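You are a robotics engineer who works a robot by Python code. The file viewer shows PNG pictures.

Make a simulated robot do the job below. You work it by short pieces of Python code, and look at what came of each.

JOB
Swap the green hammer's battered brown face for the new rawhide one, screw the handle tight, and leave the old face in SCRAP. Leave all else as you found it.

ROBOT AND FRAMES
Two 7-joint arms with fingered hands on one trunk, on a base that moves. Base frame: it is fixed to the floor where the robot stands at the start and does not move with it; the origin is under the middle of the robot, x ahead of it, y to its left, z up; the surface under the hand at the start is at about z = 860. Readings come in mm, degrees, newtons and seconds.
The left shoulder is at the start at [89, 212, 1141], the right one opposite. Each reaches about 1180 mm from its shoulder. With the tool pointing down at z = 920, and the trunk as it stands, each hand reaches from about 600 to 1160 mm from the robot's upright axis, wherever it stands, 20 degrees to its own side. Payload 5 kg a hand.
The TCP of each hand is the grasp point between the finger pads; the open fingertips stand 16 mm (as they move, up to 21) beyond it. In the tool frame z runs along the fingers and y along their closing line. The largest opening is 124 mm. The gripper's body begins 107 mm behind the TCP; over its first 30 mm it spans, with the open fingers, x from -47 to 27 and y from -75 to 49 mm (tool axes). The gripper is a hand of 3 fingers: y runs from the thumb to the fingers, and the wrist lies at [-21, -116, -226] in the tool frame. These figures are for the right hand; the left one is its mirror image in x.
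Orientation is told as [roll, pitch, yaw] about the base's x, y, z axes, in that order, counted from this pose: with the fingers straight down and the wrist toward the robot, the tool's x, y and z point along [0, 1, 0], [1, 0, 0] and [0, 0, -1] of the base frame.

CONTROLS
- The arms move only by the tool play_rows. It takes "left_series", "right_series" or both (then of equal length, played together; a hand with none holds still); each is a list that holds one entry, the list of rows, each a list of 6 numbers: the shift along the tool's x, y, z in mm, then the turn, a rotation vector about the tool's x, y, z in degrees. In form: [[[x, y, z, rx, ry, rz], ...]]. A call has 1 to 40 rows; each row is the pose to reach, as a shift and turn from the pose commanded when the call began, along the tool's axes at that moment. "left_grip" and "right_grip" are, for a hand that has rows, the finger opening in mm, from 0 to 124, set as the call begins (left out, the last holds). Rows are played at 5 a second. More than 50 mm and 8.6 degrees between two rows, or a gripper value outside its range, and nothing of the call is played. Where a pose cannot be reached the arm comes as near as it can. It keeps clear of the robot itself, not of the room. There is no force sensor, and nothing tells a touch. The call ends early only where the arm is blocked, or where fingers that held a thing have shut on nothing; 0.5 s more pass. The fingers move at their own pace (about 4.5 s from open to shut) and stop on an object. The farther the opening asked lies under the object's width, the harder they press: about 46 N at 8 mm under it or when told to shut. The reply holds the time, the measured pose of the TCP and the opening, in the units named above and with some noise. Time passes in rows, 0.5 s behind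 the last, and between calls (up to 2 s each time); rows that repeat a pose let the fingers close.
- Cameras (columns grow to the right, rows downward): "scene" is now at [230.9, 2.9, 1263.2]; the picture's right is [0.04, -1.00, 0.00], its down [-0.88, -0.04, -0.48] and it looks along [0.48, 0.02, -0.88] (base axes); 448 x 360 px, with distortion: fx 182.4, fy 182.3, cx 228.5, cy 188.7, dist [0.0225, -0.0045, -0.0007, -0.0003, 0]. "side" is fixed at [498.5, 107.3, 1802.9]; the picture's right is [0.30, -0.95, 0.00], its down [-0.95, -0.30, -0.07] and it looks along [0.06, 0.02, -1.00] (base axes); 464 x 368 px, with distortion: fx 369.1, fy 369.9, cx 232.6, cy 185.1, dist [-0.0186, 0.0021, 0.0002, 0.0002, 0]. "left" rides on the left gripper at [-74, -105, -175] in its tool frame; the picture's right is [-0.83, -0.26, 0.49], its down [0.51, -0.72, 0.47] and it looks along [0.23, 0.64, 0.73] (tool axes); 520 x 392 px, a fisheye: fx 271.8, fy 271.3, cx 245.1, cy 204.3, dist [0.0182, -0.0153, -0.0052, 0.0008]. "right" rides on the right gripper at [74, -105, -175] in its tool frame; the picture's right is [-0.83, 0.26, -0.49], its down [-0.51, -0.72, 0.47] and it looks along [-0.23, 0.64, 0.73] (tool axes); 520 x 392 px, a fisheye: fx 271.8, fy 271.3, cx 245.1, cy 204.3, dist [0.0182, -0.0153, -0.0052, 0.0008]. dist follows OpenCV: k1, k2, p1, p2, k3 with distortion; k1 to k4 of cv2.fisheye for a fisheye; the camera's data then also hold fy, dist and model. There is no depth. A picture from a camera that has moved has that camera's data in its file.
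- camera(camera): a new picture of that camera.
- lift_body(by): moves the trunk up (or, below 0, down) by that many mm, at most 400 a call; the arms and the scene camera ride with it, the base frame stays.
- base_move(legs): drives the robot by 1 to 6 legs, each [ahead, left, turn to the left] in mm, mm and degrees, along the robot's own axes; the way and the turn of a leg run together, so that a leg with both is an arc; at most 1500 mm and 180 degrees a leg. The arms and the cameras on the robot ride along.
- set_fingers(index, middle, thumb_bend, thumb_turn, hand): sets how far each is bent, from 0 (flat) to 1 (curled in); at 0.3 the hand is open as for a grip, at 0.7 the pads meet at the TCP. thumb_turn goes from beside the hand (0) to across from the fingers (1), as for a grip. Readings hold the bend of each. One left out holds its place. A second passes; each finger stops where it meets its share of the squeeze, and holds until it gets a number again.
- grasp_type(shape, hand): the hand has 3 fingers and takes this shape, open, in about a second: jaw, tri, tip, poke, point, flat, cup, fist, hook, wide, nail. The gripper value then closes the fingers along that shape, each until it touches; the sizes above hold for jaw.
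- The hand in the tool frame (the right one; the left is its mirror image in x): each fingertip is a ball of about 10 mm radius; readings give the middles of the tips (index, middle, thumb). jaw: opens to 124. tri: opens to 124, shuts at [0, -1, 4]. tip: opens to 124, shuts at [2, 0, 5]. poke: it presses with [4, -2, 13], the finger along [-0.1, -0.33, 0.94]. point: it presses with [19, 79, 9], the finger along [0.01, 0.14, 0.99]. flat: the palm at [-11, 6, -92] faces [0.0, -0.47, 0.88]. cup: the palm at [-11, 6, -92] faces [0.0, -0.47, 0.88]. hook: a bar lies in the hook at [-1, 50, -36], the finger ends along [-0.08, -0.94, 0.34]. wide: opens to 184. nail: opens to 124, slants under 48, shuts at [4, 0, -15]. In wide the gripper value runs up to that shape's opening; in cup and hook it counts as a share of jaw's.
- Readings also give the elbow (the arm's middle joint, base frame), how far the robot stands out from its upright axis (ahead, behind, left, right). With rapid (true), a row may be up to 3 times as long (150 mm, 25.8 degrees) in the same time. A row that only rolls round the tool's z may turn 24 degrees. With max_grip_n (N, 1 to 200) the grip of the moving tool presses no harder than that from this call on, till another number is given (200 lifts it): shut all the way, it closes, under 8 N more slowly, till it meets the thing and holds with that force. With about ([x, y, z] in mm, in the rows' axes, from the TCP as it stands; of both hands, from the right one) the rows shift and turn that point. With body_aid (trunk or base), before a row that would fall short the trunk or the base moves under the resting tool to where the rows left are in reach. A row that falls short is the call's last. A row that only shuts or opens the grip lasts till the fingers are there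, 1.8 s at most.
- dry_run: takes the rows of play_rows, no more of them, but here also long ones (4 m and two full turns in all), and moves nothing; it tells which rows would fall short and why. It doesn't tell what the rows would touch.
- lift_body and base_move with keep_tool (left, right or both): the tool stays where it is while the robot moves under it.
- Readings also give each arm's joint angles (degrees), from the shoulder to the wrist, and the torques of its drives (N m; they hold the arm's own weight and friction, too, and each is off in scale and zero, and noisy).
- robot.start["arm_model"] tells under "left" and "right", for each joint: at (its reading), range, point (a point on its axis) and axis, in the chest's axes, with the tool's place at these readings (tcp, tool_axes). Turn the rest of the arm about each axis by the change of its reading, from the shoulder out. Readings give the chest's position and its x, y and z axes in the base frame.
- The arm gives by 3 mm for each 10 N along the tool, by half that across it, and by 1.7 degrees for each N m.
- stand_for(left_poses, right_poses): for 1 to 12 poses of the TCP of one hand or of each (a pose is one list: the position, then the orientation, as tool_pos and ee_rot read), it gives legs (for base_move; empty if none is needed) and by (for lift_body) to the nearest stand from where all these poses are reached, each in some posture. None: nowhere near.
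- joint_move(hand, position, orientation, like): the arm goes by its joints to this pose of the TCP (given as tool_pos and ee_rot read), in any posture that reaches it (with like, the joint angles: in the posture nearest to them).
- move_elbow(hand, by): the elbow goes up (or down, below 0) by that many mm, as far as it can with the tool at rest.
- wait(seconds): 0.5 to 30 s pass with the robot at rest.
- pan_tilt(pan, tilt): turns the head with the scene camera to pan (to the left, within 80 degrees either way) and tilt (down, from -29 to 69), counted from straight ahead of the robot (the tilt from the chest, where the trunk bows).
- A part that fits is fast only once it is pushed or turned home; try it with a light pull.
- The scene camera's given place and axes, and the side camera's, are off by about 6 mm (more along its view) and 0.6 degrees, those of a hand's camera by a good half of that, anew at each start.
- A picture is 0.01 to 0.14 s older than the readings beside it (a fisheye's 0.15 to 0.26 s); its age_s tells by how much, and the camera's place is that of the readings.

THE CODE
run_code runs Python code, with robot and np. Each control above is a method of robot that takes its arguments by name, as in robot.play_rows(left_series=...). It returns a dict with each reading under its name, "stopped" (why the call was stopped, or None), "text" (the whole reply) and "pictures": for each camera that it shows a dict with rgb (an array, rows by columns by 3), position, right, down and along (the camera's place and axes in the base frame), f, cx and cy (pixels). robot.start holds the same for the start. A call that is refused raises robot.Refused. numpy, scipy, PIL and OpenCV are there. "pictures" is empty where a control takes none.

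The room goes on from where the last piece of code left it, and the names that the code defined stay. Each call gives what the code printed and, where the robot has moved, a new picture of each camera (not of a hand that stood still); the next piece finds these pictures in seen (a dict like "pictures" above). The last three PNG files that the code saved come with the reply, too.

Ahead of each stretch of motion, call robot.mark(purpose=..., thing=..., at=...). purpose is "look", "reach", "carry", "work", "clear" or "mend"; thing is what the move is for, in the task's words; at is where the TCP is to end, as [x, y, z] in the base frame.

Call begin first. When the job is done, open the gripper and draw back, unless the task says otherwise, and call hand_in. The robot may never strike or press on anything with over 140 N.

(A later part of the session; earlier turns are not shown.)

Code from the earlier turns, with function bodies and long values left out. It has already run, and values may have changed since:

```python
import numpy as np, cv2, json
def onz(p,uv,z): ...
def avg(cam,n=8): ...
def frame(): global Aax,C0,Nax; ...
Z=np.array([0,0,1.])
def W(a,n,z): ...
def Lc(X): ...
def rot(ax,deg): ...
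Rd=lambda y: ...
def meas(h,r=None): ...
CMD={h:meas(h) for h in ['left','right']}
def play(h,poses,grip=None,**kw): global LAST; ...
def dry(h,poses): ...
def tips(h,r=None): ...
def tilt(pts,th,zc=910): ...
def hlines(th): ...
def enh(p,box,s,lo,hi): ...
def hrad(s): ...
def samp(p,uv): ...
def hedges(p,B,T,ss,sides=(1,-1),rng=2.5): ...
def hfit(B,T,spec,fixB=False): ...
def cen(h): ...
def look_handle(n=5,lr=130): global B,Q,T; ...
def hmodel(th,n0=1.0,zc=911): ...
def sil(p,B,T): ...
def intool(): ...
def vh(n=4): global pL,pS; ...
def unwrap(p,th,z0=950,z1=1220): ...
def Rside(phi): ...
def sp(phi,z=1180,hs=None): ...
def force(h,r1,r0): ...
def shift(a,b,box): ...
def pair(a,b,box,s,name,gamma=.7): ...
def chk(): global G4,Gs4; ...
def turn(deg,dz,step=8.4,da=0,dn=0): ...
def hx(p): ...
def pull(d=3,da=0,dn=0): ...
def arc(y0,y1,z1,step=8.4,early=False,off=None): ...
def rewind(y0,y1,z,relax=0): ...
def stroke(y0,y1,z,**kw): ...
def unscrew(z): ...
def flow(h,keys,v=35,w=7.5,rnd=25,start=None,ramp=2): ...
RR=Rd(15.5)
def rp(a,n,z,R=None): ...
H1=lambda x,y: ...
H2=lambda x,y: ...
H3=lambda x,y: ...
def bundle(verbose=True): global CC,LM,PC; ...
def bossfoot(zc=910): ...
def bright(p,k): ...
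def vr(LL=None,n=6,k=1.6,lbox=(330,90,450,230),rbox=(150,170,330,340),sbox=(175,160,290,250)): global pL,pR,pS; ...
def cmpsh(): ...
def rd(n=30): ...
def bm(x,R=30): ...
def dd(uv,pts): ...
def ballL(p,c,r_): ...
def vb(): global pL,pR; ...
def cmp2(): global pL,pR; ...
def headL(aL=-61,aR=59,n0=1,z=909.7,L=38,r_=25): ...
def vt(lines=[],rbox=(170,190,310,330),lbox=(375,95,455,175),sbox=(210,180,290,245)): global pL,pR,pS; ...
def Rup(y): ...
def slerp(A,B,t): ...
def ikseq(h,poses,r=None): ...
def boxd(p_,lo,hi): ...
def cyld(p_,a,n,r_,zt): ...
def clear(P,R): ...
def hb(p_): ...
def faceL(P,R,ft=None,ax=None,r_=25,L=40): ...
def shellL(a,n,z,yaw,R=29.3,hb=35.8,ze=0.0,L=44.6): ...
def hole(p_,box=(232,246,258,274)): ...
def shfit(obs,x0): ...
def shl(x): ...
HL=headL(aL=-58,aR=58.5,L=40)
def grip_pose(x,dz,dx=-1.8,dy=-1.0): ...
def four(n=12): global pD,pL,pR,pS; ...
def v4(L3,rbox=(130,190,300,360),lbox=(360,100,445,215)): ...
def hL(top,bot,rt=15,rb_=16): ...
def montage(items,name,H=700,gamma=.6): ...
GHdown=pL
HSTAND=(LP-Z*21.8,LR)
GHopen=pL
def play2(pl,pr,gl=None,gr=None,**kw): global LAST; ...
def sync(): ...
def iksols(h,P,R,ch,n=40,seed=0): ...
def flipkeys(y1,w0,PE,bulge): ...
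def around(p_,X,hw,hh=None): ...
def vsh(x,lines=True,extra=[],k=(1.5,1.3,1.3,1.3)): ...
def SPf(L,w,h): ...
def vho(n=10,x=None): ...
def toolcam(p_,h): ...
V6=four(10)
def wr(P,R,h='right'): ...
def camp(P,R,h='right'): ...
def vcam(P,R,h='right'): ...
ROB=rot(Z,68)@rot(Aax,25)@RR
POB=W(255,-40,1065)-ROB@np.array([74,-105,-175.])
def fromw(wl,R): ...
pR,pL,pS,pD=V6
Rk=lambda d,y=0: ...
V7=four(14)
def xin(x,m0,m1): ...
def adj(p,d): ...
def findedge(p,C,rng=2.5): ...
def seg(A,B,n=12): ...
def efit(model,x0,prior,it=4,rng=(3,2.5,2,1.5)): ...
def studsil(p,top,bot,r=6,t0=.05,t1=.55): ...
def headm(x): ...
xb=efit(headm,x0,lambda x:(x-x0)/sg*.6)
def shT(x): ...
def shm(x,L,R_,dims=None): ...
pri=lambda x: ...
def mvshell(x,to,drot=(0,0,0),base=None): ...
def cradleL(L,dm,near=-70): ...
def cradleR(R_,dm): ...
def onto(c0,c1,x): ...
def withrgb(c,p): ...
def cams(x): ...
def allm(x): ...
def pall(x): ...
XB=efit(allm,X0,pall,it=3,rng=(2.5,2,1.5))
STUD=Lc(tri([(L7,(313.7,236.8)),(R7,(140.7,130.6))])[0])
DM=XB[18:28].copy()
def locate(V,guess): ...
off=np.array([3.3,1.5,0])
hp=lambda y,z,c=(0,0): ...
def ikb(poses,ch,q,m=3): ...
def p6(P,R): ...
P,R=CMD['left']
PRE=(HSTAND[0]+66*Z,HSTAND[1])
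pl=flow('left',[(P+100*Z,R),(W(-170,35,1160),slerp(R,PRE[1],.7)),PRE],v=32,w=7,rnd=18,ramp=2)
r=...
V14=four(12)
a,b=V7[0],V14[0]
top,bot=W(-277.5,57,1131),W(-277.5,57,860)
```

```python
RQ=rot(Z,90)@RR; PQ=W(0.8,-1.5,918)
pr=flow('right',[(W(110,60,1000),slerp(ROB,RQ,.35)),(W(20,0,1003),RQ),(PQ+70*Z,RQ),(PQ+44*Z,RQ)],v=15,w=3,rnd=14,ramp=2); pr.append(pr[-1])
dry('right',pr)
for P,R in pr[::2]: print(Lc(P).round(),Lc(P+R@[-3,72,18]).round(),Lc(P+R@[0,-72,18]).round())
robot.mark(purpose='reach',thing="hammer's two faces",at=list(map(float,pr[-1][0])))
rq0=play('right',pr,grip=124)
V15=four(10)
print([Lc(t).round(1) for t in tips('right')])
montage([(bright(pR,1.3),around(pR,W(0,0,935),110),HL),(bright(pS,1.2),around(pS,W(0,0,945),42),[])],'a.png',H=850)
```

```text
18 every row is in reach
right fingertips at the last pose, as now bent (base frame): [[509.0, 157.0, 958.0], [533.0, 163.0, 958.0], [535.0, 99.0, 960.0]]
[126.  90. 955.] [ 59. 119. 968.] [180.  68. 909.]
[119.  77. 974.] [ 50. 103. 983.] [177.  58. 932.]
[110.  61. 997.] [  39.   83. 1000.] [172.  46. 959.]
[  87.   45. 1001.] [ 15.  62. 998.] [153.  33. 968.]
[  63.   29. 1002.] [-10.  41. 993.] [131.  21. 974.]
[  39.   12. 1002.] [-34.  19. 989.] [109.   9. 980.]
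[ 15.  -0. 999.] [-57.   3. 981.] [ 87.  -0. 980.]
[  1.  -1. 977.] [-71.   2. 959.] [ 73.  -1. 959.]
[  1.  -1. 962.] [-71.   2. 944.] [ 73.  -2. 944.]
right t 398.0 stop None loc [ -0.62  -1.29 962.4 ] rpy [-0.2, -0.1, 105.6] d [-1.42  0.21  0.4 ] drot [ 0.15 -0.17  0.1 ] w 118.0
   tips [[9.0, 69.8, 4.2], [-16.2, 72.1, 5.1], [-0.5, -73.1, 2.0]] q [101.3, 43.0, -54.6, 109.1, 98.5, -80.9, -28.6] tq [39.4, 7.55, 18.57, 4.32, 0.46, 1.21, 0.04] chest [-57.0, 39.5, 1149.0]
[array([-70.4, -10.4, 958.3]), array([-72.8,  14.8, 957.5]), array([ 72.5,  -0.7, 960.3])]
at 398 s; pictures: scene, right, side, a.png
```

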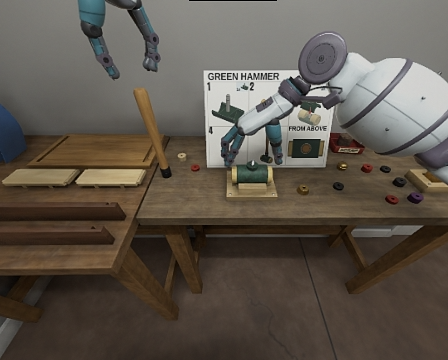

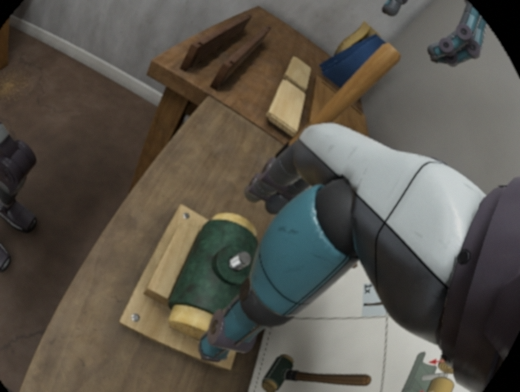

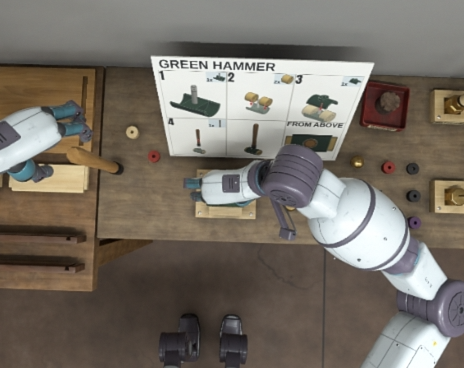

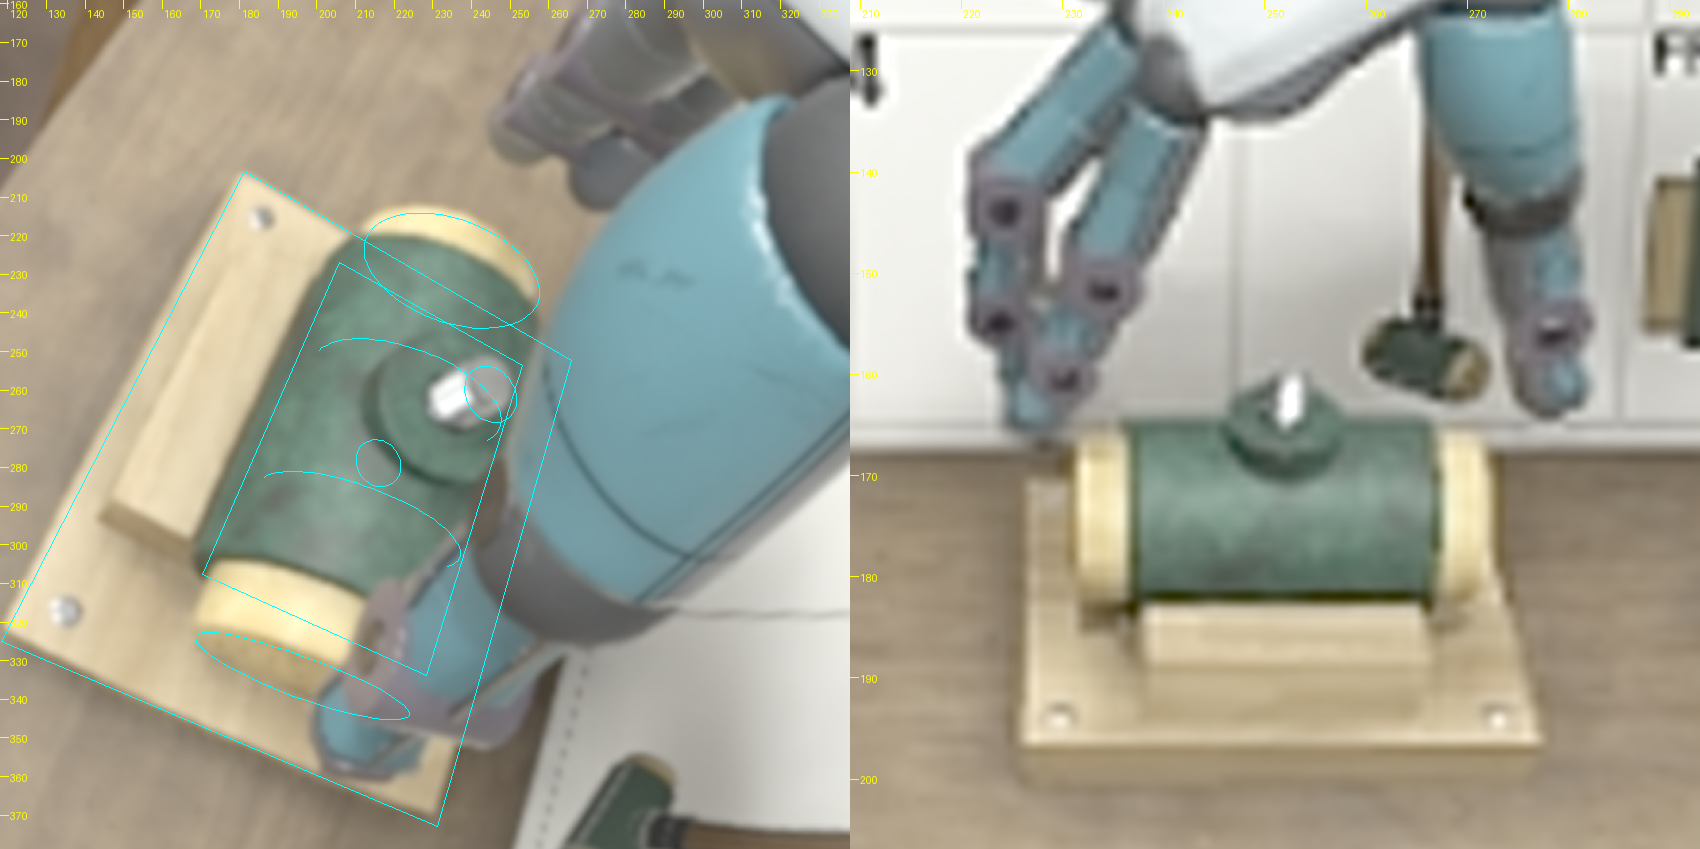

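```python
PQ=W(1.2,-1.8,925)
robot.mark(purpose='reach',thing="hammer's two faces",at=list(map(float,PQ)))
rq1=play('right',flow('right',[(PQ,RQ)],v=8,w=3,rnd=0,ramp=2)); force('right',rq1,rq0)
Q1=avg('right',8); S1=avg('scene',10)
robot.mark(purpose='work',thing="hammer's two faces",at=list(map(float,PQ)))
rq2=play('right',[CMD['right']]*2,grip=106,max_grip_n=9); force('right',rq2,rq1)
Q2=avg('right',8); S2=avg('scene',10)
print([Lc(t).round(1) for t in tips('right')])
pair(Q1,Q2,(130,190,290,380),4.5,'a.png'); pair(S1,S2,(215,150,290,205),12,'b.png')
print('shell',shift(S1,S2,(243,157,260,172)),'plate',shift(S1,S2,(222,188,280,202)))
```

```text
right t 399.8 stop None loc [  0.3   -1.34 928.3 ] rpy [-0.2, -0.4, 105.6] d [-0.9   0.46  3.3 ] drot [ 0.44 -0.09  0.1 ] w 118.0
   tips [[9.2, 70.8, 4.9], [-16.2, 72.1, 5.1], [-0.5, -73.1, 2.0]] q [98.1, 43.6, -55.1, 109.5, 96.6, -78.8, -30.3] tq [34.85, 9.46, 16.68, 3.75, -0.29, 0.33, -0.09] chest [-57.6, 39.5, 1149.1]
dtq [-4.55  1.91 -1.89 -0.57 -0.75 -0.88 -0.13] F(a,n,z) by hand [ 2.09  0.42 -5.64] Mz(tool) -0.00
right t 405.2 stop None loc [  0.59  -2.56 924.4 ] rpy [-0.2, -0.5, 105.5] d [-0.61 -0.76 -0.6 ] drot [ 0.54 -0.06 -0.  ] w 113.8
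   tips [[8.6, 67.7, 5.8], [-15.0, 66.5, 4.6], [0.6, -68.8, 2.0]] q [97.9, 43.8, -55.1, 109.7, 96.4, -78.6, -30.4] tq [36.79, 9.59, 17.85, 2.73, 0.38, 0.85, 0.01] chest [-57.2, 39.5, 1149.0]
dtq [ 1.94  0.13  1.17 -1.02  0.67  0.52  0.1 ] F(a,n,z) by hand [-0.96 -0.69  3.74] Mz(tool) 0.02
[array([-67.2, -11.1, 919.2]), array([-65.9,  12.5, 920.4]), array([ 69.4,  -3.2, 921.8])]
shell [-0. -0.] plate [0.   0.03]
at 407 s; pictures: scene, right, side, a.png, b.png
```

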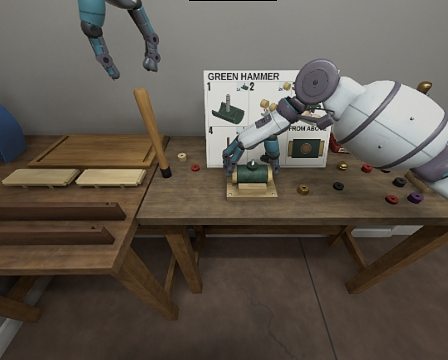

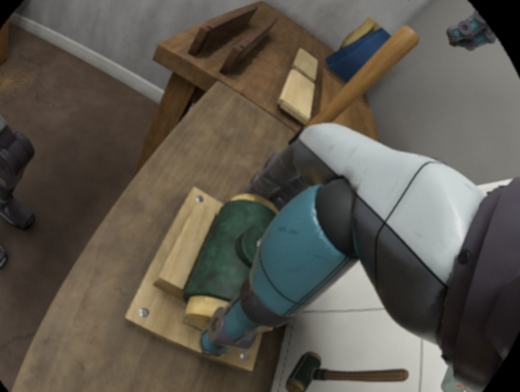

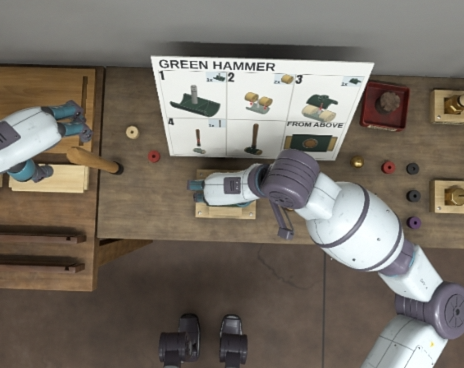

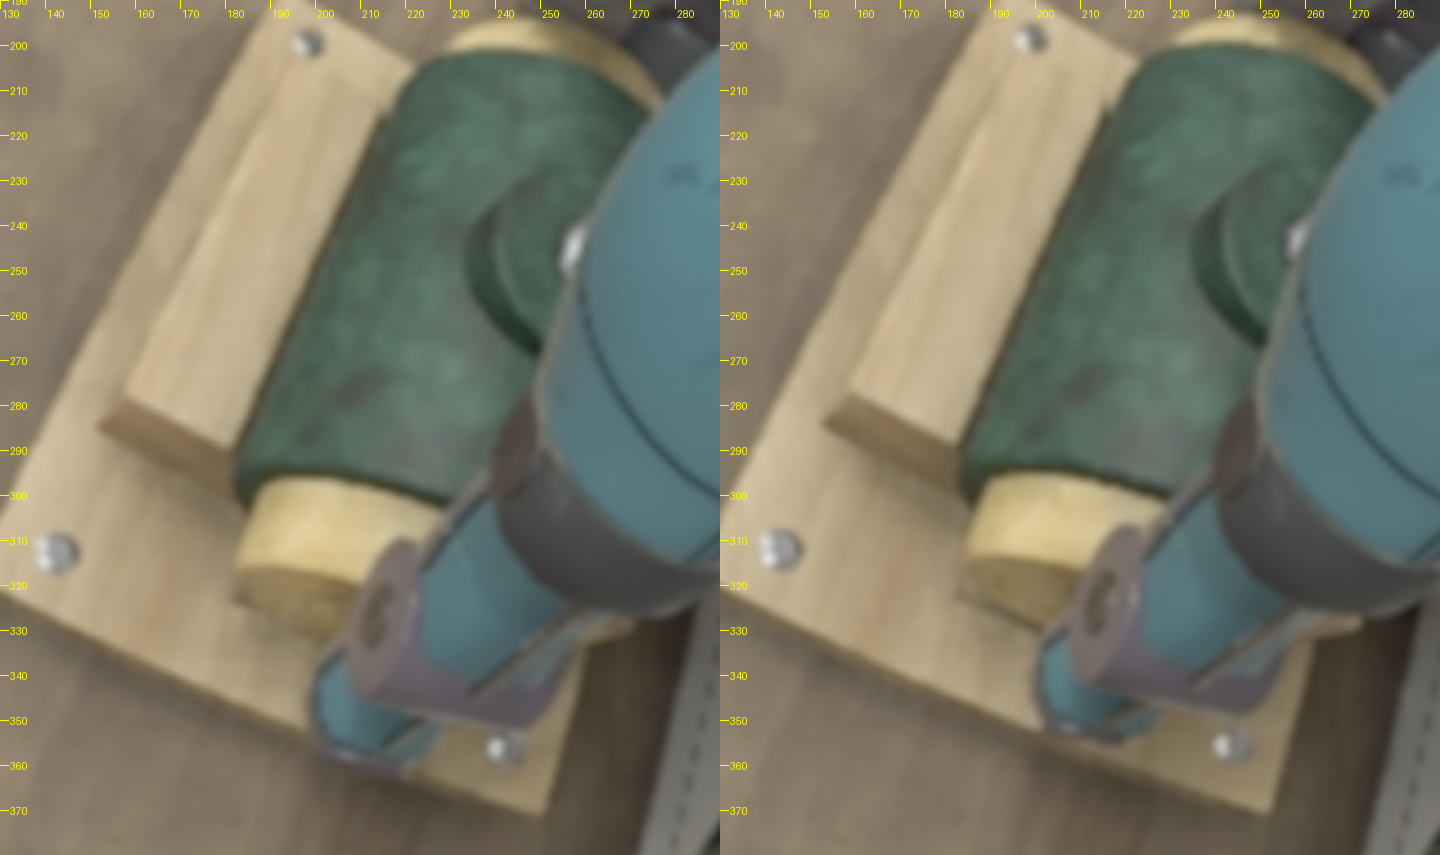

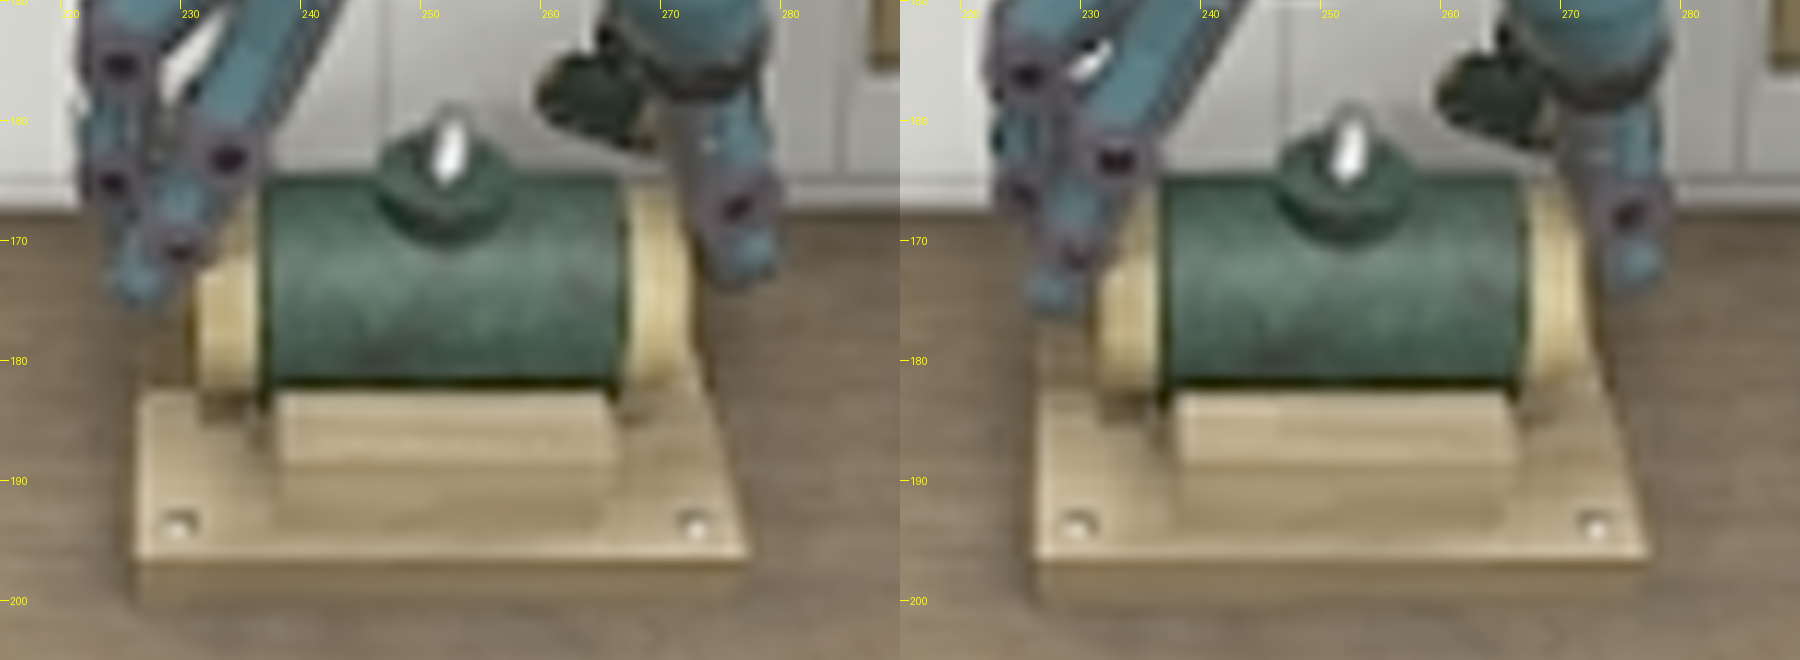

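```python
robot.mark(purpose='clear',thing="hammer's two faces",at=list(map(float,PQ+1.0*Aax)))
r=play('right',[(PQ+.5*Aax,RQ),(PQ+1.0*Aax,RQ),(PQ+1.0*Aax+2*Z,RQ)],grip=124)
assert r['right_width']>116.5
POB2=POB-8*Nax
pr=flow('right',[(W(2.5,-1.8,1000),RQ),(W(110,52,1000),slerp(ROB,RQ,.35)),(POB2,ROB)],v=20,w=4,rnd=14,ramp=3); pr.append(pr[-1])
HG=(W(-276.25,54.2,1108),Rd(-25))
pl=flow('left',[(HG[0]+45*Z,HG[1]),HG],v=6,w=3,rnd=4,ramp=2)
robot.mark(purpose='reach',thing="green hammer's handle",at=list(map(float,HG[0])))
rh0=play2(pl,pr,gl=50)
V16=four(10)
for nm,p_ in (('before',V14[3]),('now',V16[3])):
    g=np.asarray(p_['rgb'],float)[186:200].mean((0,2)); print(nm,'L',g[197:209].round(),'R',g[242:254].round())
print('top vs gripped',shift(GHdown,pL,(222,222,240,238)),'vs open',shift(GHopen,pL,(222,225,240,241)))
montage([(GHdown,(200,200,340,330),[]),(GHopen,(200,200,340,330),[]),(pL,(200,200,340,330),[])],'a.png',H=620)
```

```text
right t 409.4 stop None loc [  1.63  -1.81 928.7 ] rpy [-0.2, -0.1, 105.6] d [-0.57 -0.01  1.7 ] drot [ 0.15 -0.17  0.1 ] w 121.0
   tips [[9.7, 71.1, 4.1], [-14.7, 70.4, 3.7], [0.5, -72.7, 1.6]] q [98.2, 43.5, -55.1, 109.5, 96.4, -79.1, -30.2] tq [38.79, 9.27, 16.4, 4.13, 0.31, 0.8, 0.18] chest [-57.1, 39.5, 1149.0]
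left t 413.3 stop None loc [-276.19   52.43 1110.1 ] rpy [0.0, 0.1, -24.8] d [ 0.06 -1.77  2.1 ] drot [0.04 0.09 0.2 ] w 50.2
   tips [[-8.1, 34.8, 4.8], [15.9, 35.1, 4.9], [-0.6, -35.5, 4.2]] q [139.0, 60.2, -85.0, 109.6, 96.6, -68.3, 11.6] tq [33.64, -5.34, 16.57, -4.02, 0.02, 1.28, 0.1] chest [-55.9, 41.1, 1151.7]
right t 413.3 stop None loc [125.06  84.02 950.5 ] rpy [0.1, -24.9, 83.6] d [-0.86  0.05 -0.27] drot [-0.09  0.1   0.14] w 116.5
   tips [[7.7, 71.1, 4.2], [-15.5, 72.5, 3.8], [0.5, -72.7, 1.6]] q [83.4, 56.9, -40.3, 103.5, 108.1, -56.5, -38.9] tq [34.88, 16.24, 18.16, 5.9, 0.74, 1.27, 0.31] chest [-55.9, 41.1, 1151.7]
before L [137. 138. 137. 155. 186. 188. 184. 187. 183. 118.  82.  86.] R [ 86.  81. 105. 191. 193. 190. 191. 193. 185. 144. 139. 142.]
now L [138. 138. 136. 144. 176. 188. 185. 188. 185. 120.  82.  86.] R [ 86.  80.  98. 189. 191. 188. 189. 191. 166. 142. 144. 146.]
top vs gripped [2.21 2.07] vs open [-0.59 -0.62]
at 417 s; pictures: scene, right, left, side
```

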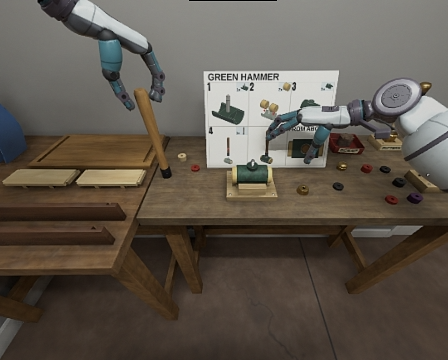

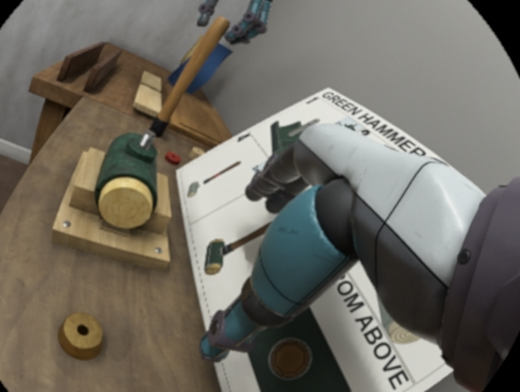

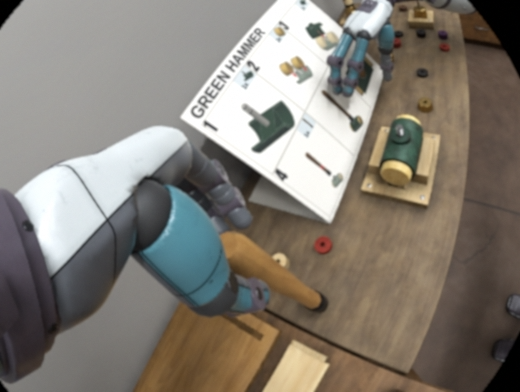

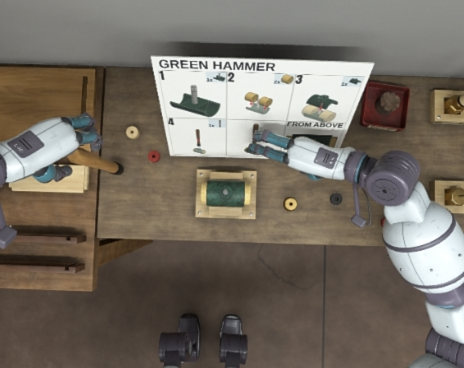

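```python
montage([(GHdown,(200,200,340,330),[]),(GHopen,(200,200,340,330),[]),(pL,(200,200,340,330),[])],'a.png',H=570)
print('vs open: top',shift(GHopen,pL,(224,228,250,245)),'bottom',shift(GHopen,pL,(305,285,335,315)),'vs gripped: top',shift(GHdown,pL,(226,228,250,245)),'bottom',shift(GHdown,pL,(305,285,335,315)))
B,T=hfit(W(-277.5,57,860),W(-277.5,57,1131),[(pL,np.arange(50,200,12),(1,-1)),(pS,np.arange(50,200,12),(1,-1)),(pR,np.arange(50,220,12),(1,-1))])
P,R=meas('left'); print('in tool (meas)',R.T@(T-P),'(cmd)',HG[1].T@(T-HG[0]),'(cam)', R.T@(T-(V16[1]['position']-R@np.array([-74,-105,-175.]))), CC['left'])
```

```text
vs open: top [-1.09 -0.6 ] bottom [-1.57 -0.54] vs gripped: top [0.94 2.15] bottom [-1.2  -0.42]
B [-280.74   55.47  860.  ] T [-276.22   54.96 1131.  ] dr -0.17 n 73 mad 0.79
in tool (meas) [  1.67   1.87 -20.9 ] (cmd) [  0.47   0.59 -23.  ] (cam) [ -1.05   7.52 -18.94] [-0.71  3.2  -6.43 -0.17  0.11  0.27]
at 417 s; pictures: a.png
```

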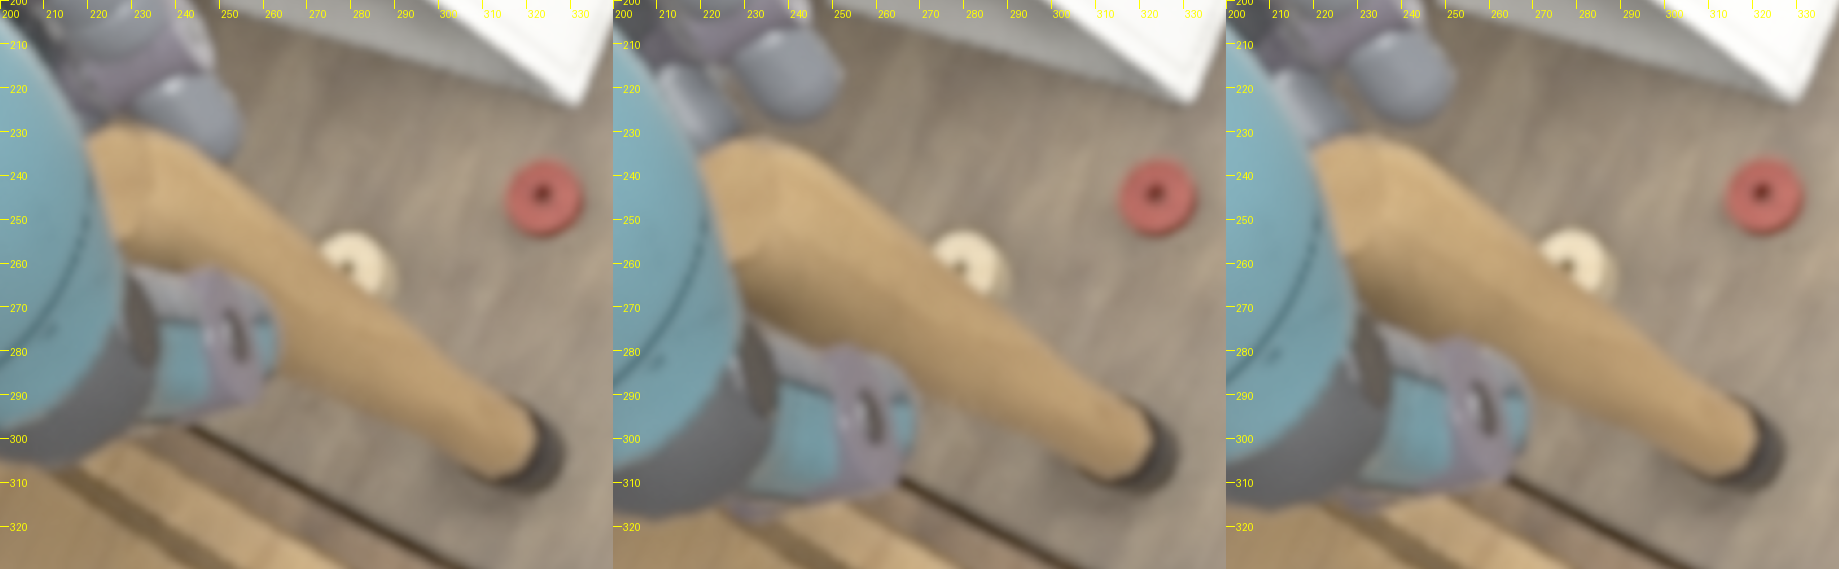

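```python
robot.mark(purpose='reach',thing="green hammer's handle",at=list(map(float,HG[0])))
rh1=play('left',[CMD['left']],grip=19,max_grip_n=14); print(cen('left')); force('left',rh1,rh0)
V17=four(8)
print('vs gripped: top',shift(GHdown,pL,(222,222,240,238)),'bottom',shift(GHdown,pL,(305,285,335,315)))
montage([(GHdown,(200,200,340,330),[]),(pL,(200,200,340,330),[])],'a.png',H=750)
```

```text
left t 418.6 stop None loc [-276.26   52.55 1109.6 ] rpy [0.0, 0.1, -24.8] d [-0.01 -1.65  1.6 ] drot [0.04 0.09 0.2 ] w 28.1
   tips [[-9.5, 22.6, 3.7], [16.2, 21.8, 4.3], [0.6, -21.2, 3.0]] q [138.9, 60.2, -85.0, 109.6, 96.6, -68.3, 11.6] tq [34.34, -5.5, 17.03, -3.86, 0.05, 1.39, 0.07] chest [-55.8, 41.1, 1151.6]
(array([2.73, 2.36]), np.float64(23.65250122636979))
dtq [ 0.7  -0.16  0.46  0.16  0.03  0.11 -0.03] F(a,n,z) by hand [ 0.08 -0.08  0.88] Mz(tool) 0.06
vs gripped: top [0.16 0.03] bottom [-1.18 -0.64]
at 422 s; pictures: scene, left, side, a.png
```

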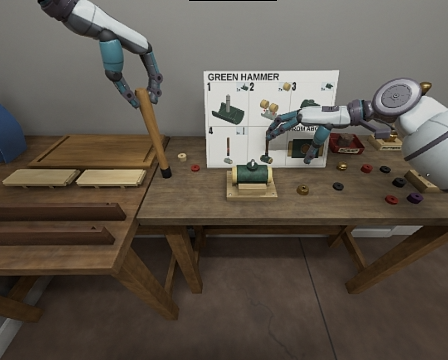

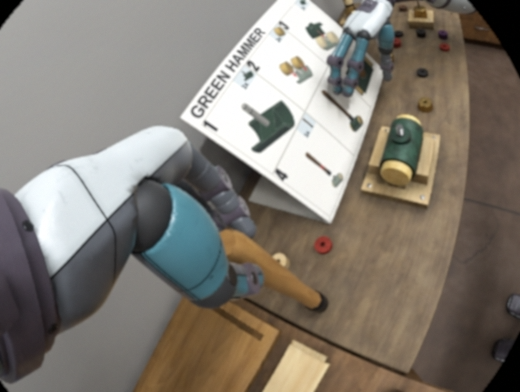

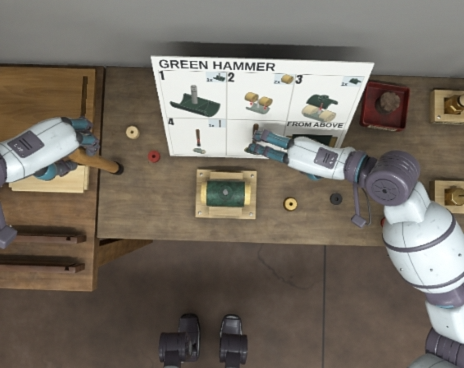

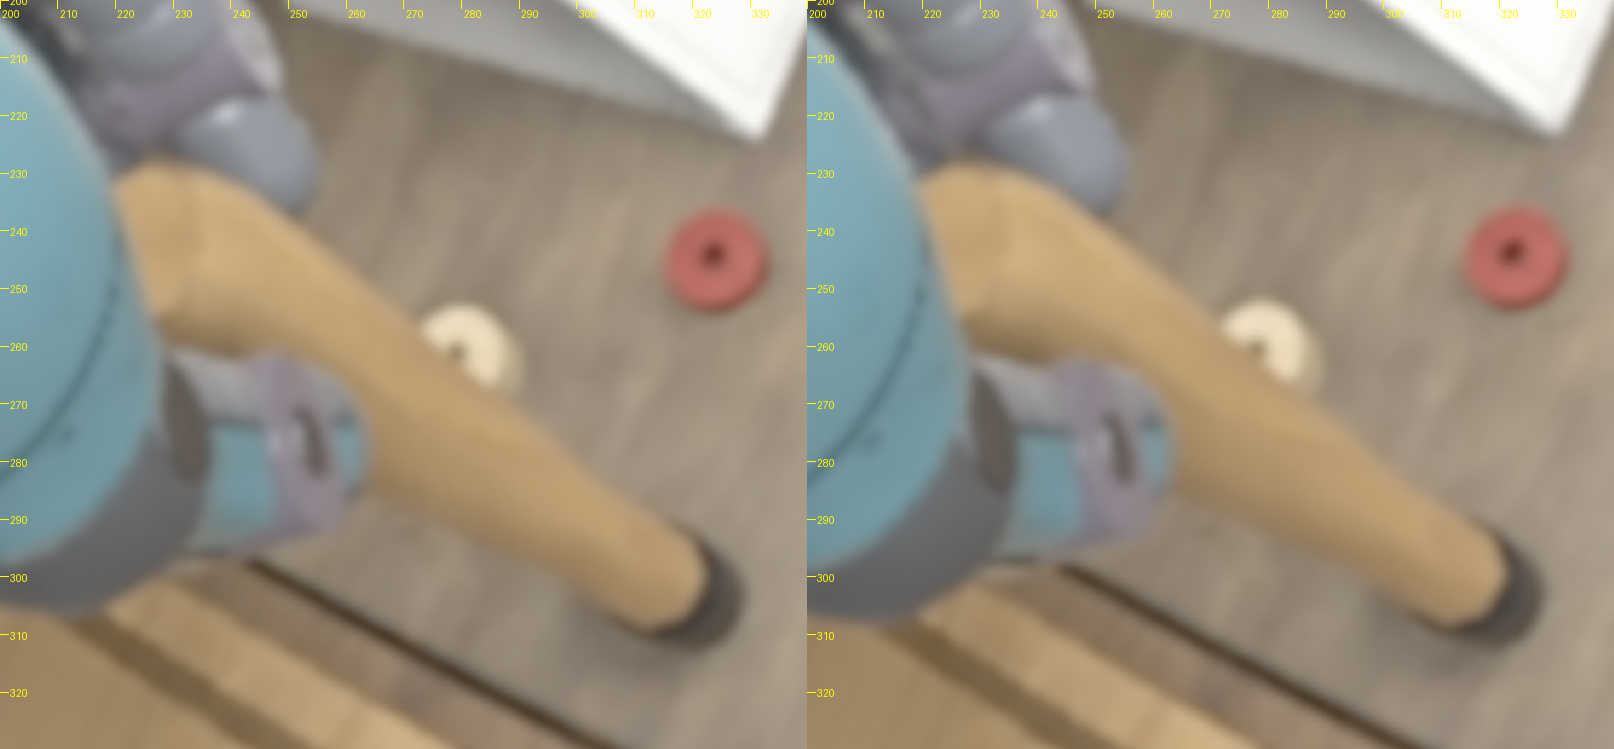

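```python
hp=lambda y,z,c=(0,0):(W(c[0],c[1],z)-Rd(y)@off,Rd(y))
Y0=70
HOV=hp(Y0,1221,(0.3,1))
robot.mark(purpose='carry',thing="green hammer's handle",at=list(map(float,HOV[0])))
P,R=CMD['left']
rh2=play('left',[(P+3*Z,R),(P+9*Z,R),(P+14*Z,R)]); force('left',rh2,rh1)
l1=avg('left',5); st=shift(V17[1],l1,(222,222,240,238)); sb=shift(V17[1],l1,(305,285,335,315)); print(st,sb)
if np.abs(st).max()<1.3 and np.abs(sb).max()<3.5:
    pl=flow('left',[(P+70*Z,R),(W(-130,27,1240),Rd(25)),hp(Y0,1240,(-12,3)),HOV],v=15,w=4.5,rnd=22,ramp=4); pl+= [pl[-1]]; print(len(pl))
    rh3=play('left',pl)
V18=four(14)
print('top',shift(V17[1],pL,(222,222,240,238)),'bottom',shift(V17[1],pL,(305,285,335,315)))
montage([(bright(pR,1.4),around(pR,W(0,0,975),55),[]),(bright(pL,1.2),(270,255,370,355),[]),(bright(pS,1.2),around(pS,W(0,0,965),28),[])],'a.png',H=620)
```

```text
left t 423.1 stop None loc [-276.28   53.6  1121.6 ] rpy [0.0, 0.1, -24.8] d [-0.03 -0.6  -0.4 ] drot [0.04 0.09 0.2 ] w 25.9
   tips [[-8.1, 21.9, 3.6], [15.0, 21.0, 3.2], [-1.2, -21.3, 3.1]] q [139.6, 59.7, -84.2, 108.8, 97.4, -69.5, 11.5] tq [36.45, -6.14, 18.09, -4.76, -0.07, 1.48, 0.24] chest [-55.7, 41.2, 1151.6]
dtq [ 2.11 -0.64  1.06 -0.9  -0.12  0.09  0.17] F(a,n,z) by hand [-0.48 -0.13  2.3 ] Mz(tool) -0.20
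[-0.03 -0.07] [ 0.09 -1.03]
32
left t 430.9 stop None loc [   3.74    2.07 1221.  ] rpy [0.1, -0.1, 70.1] d [ 0.3  -0.75  0.  ] drot [0.13 0.06 0.1 ] w 25.7
   tips [[-8.1, 21.9, 3.6], [15.0, 21.0, 3.2], [-0.7, -21.5, 3.0]] q [160.6, 11.8, -96.1, 93.5, 97.8, -115.0, 127.9] tq [39.9, 5.62, 13.66, -9.72, -1.23, -0.73, 0.19] chest [-55.5, 41.0, 1151.3]
top [1.68 0.76] bottom [-0.64  0.04]
at 437 s; pictures: scene, left, side, a.png
```

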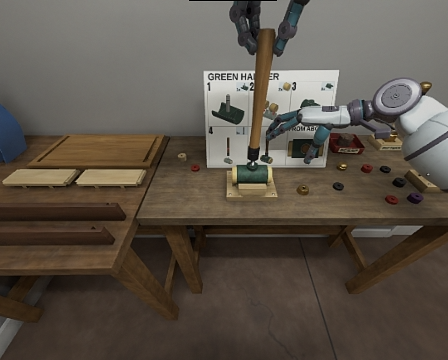

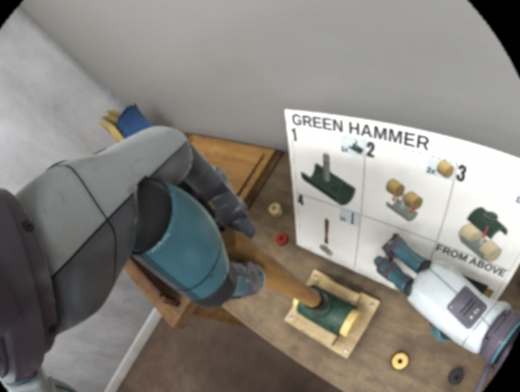

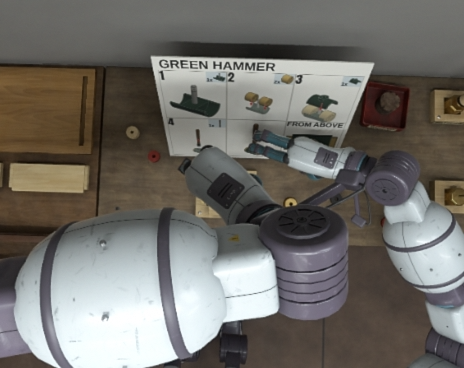

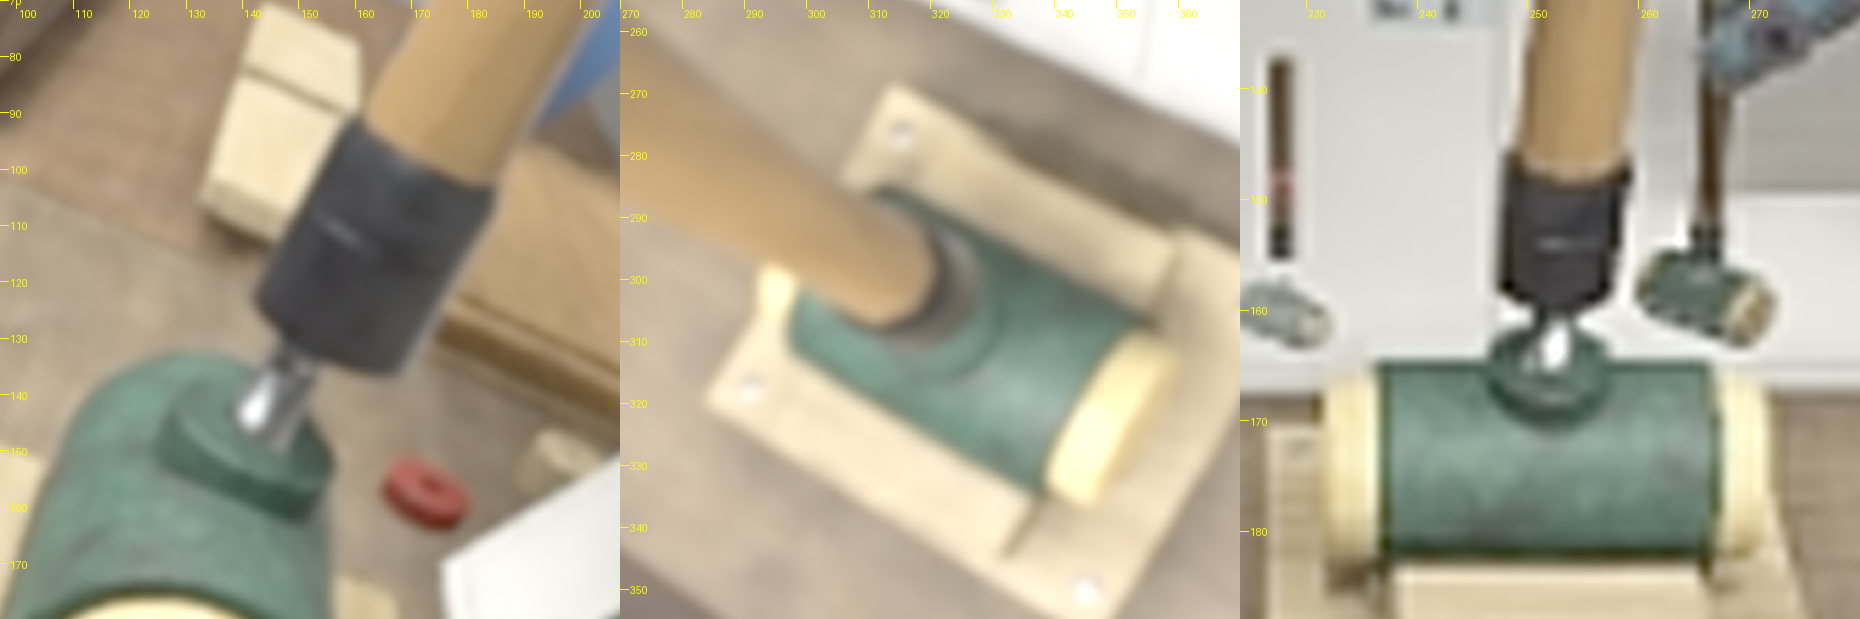

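```python
def cradleS(S,dm):
    A,N,ra,rn,rz,ha,hn,hz,fr,fe=dm
    return [(S,seg((-70,-N,876),(70,-N,876))),(S,seg((A,-55,876),(A,10,876))),(S,seg((-A,-55,876),(-A,50,876))),(S,seg((-35,-rn,rz),(35,-rn,rz)))]
def regR(p): 
    y=efit(lambda x:cradleR(adj(p,x),DM)[:5],xb[6:12],lambda x:.5*(x-XB[12:18])/np.r_[2,2,2,.25,.25,.25]); return adj(p,y)
def regS(p): 
    y=efit(lambda x:cradleS(adj(p,x),DM),np.zeros(6),lambda x:.5*x/np.r_[2,2,2,.2,.2,.2],rng=(1.5,1.5,1.2,1.2)); return adj(p,y)
def cyl(p,B,T,r,s0,s1,n=10):
    ax=(T-B)/np.linalg.norm(T-B); s=np.cross(ax,B-p['position']); s/=np.linalg.norm(s); rr=r if callable(r) else (lambda t:r)
    return [(p,[B+ax*t+k*rr(t)*s for t in np.linspace(s0,s1,n)]) for k in (1,-1)]
def nearrim(p,B,r,far=False):
    v=Lc(B)-Lc(p['position']); t0=np.arctan2(v[1],v[0])+(0 if far else np.pi); b=Lc(B)
    return [(p,[W(b[0]+r*np.cos(t),b[1]+r*np.sin(t),b[2]) for t in t0+np.linspace(-1.1,1.1,12)])]
def handlem(x,R_,S):
    B=W(*x[:3]); T=W(x[3],x[4],x[2]+271); hr=lambda s:hrad(s)+x[6]
    return cyl(R_,B,T,x[5],3,31)+cyl(S,B,T,x[5],4,30,6)+nearrim(R_,B,x[5])+cyl(R_,B,T,hr,48,115)+cyl(S,B,T,hr,50,225,20)
def fith(V,g):
    R_,S=regR(V[0]),regS(V[2]); y0=np.r_[g,15,0]
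    y=efit(lambda x:handlem(x,R_,S),y0,lambda x:.3*(x-y0)/np.r_[5,5,5,5,5,1,1]); print('handle bottom',y[:3].round(2),'top',y[3:5].round(2),y[5:].round(2)); return R_,S,y
R18,S18,h18=fith(V18,[0,2,972,0,1])
def bossm(x,R_,S):
    B=W(x[0],x[1],x[2]); T=B+Z
    return cyl(R_,B,T,6,2,12,6)+cyl(R_,B,T,17,-8,-1,5)+nearrim(R_,B,17)+cyl(S,B,T,17,-4,0,3)+nearrim(S,B,17)
b18=efit(lambda x:bossm(x,R18,S18),[0,1,946.5],lambda x:.3*(x-[0,1,946.5])/3,rng=(1.8,1.5,1.2,1.2)); print('boss',b18)
M=handlem(h18,R18,S18)+bossm(b18,R18,S18)
montage([(bright(R18,1.4),around(pR,W(0,0,975),50),[c for p,c in M if p is R18]),(bright(S18,1.2),around(pS,W(0,0,965),22),[c for p,c in M if p is S18])],'a.png',H=900)
print('stud by side cam',Lc(onz(V16[3],np.array([225.2,192.4])+shift(V6[3],V16[3],(221,188,229,196)),963.6)),'was', Lc(onz(V7[3],(225.2,192.4),963.6)),'STUD was',STUD)
```

```text
res [-0.01, 0.04, 0.02, 0.05, -0.14]
res [0.33, -0.06, 0.04, -0.24]
res [-0.08, 0.1, 0.34, -0.16, -0.03, -0.16, 0.18, 0.19, -0.26]
handle bottom [ -1.19   3.7  969.84] top [-1.17  4.05] [15.22 -0.16]
res [-1.14, 0.1, -0.13, 0.17, 0.01, -0.28, -0.14, -0.28]
boss [ -0.31   0.54 947.06]
stud by side cam [  0.81   2.11 963.6 ] was [  0.76   0.6  963.6 ] STUD was [ -0.74   0.1  962.93]
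at 437 s; pictures: a.png
```

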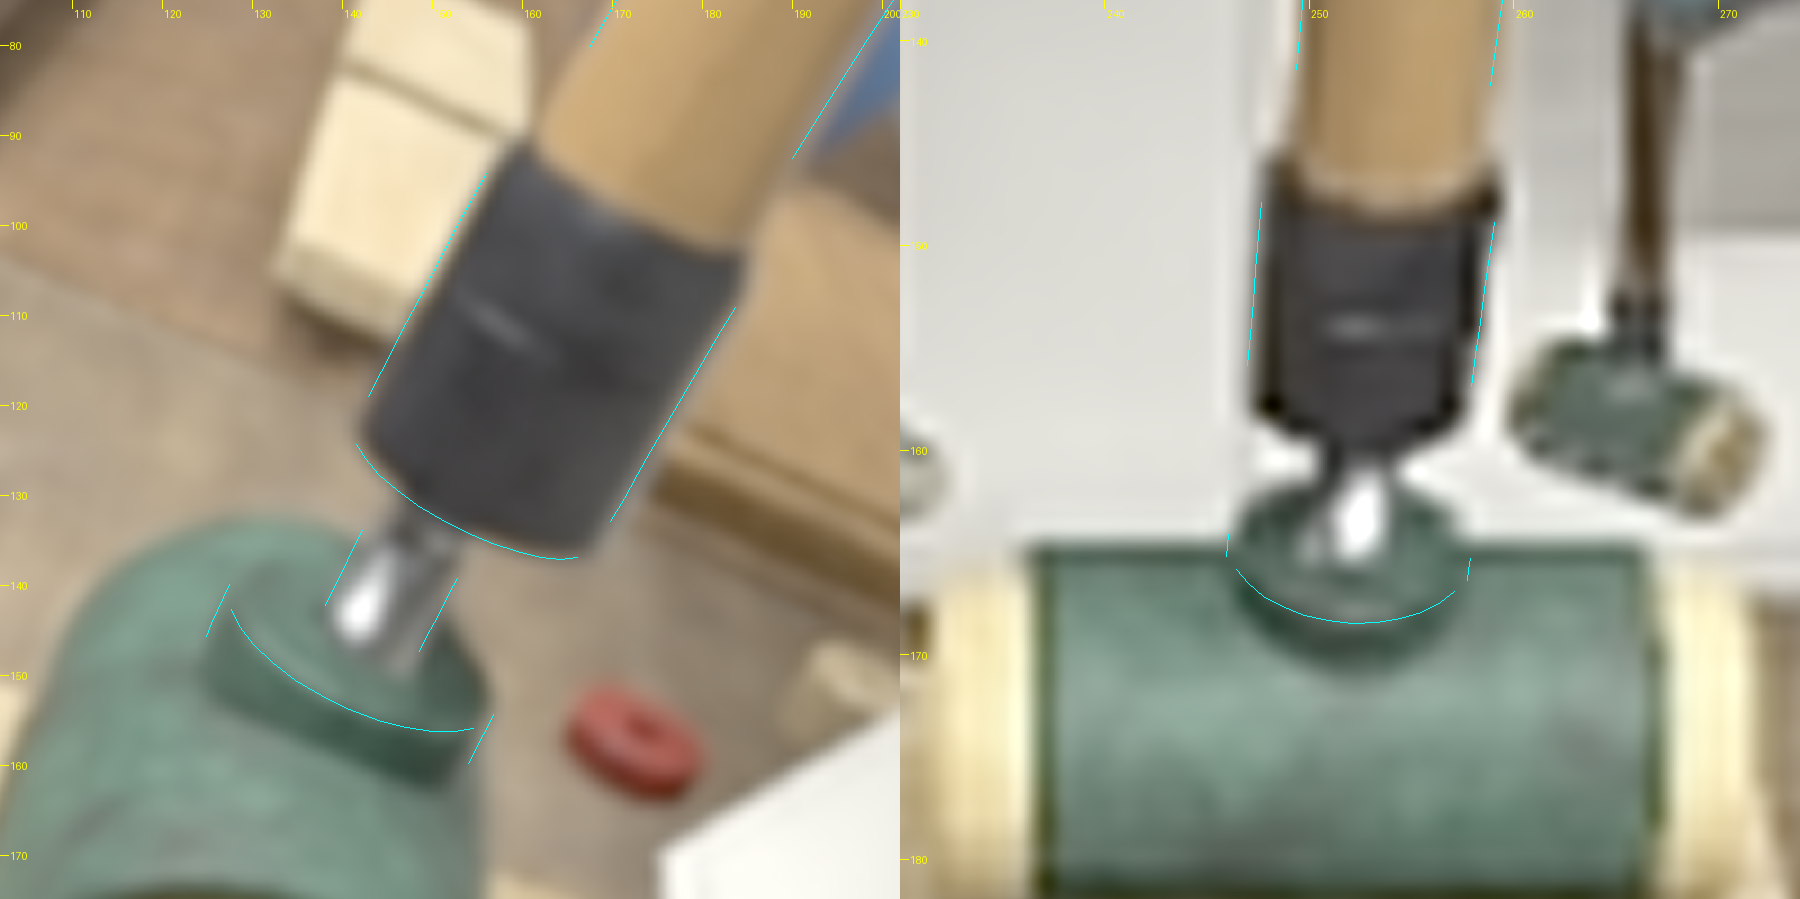

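```python
CXY=(0.9,-1.2)
G=hp(Y0,1207.5,CXY)
robot.mark(purpose='carry',thing="green hammer's handle onto the stud",at=list(map(float,G[0])))
pl=[hp(Y0,1220.5,(.6,0))]+[hp(Y0,z,CXY) for z in (1219.5,1218,1216,1214,1212,1210,1208.5,1207.5,1207.5)]
rh4=play('left',pl); force('left',rh4,rh3)
V19=four(12)
print('top',shift(V18[1],pL,(222,222,240,238)),'bottom',shift(V18[1],pL,(290,280,318,308)))
R19,S19,h19=fith(V19,[-.5,1.5,958,-.5,2])
M=handlem(h19,R19,S19)
montage([(bright(R19,1.4),around(pR,W(0,0,975),50),[c for p,c in M if p is R19]),(bright(S19,1.2),around(pS,W(0,0,965),22),[c for p,c in M if p is S19])],'a.png',H=900)
pair(V17[1],pL,(200,200,340,330),6,'b.png',gamma=.6)
```

```text
left t 438.8 stop None loc [   3.98   -0.07 1207.4 ] rpy [0.1, 0.0, 70.1] d [-0.06 -0.69 -0.1 ] drot [0.03 0.09 0.1 ] w 25.7
   tips [[-8.1, 21.9, 3.6], [15.0, 21.0, 3.2], [-0.7, -21.5, 3.0]] q [159.8, 12.0, -96.1, 94.8, 97.6, -114.6, 129.2] tq [39.77, 4.74, 13.74, -10.17, -1.35, -0.84, 0.18] chest [-55.6, 41.1, 1151.3]
dtq [-0.13 -0.88  0.08 -0.45 -0.12 -0.11 -0.01] F(a,n,z) by hand [-0.25  0.18  0.46] Mz(tool) 0.02
top [-0.16 -0.35] bottom [-2.57 -0.84]
res [-0.02, 0.05, 0.03, 0.05, -0.19]
res [0.29, -0.05, 0.04, -0.2]
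res [-0.08, 0.09, 0.28, -0.23, -0.12, -0.07, 0.21, 0.07, -0.08]
handle bottom [ -1.08  -0.67 956.96] top [0.35 1.33] [15.2  -0.14]
at 443 s; pictures: scene, left, side, a.png, b.png
```

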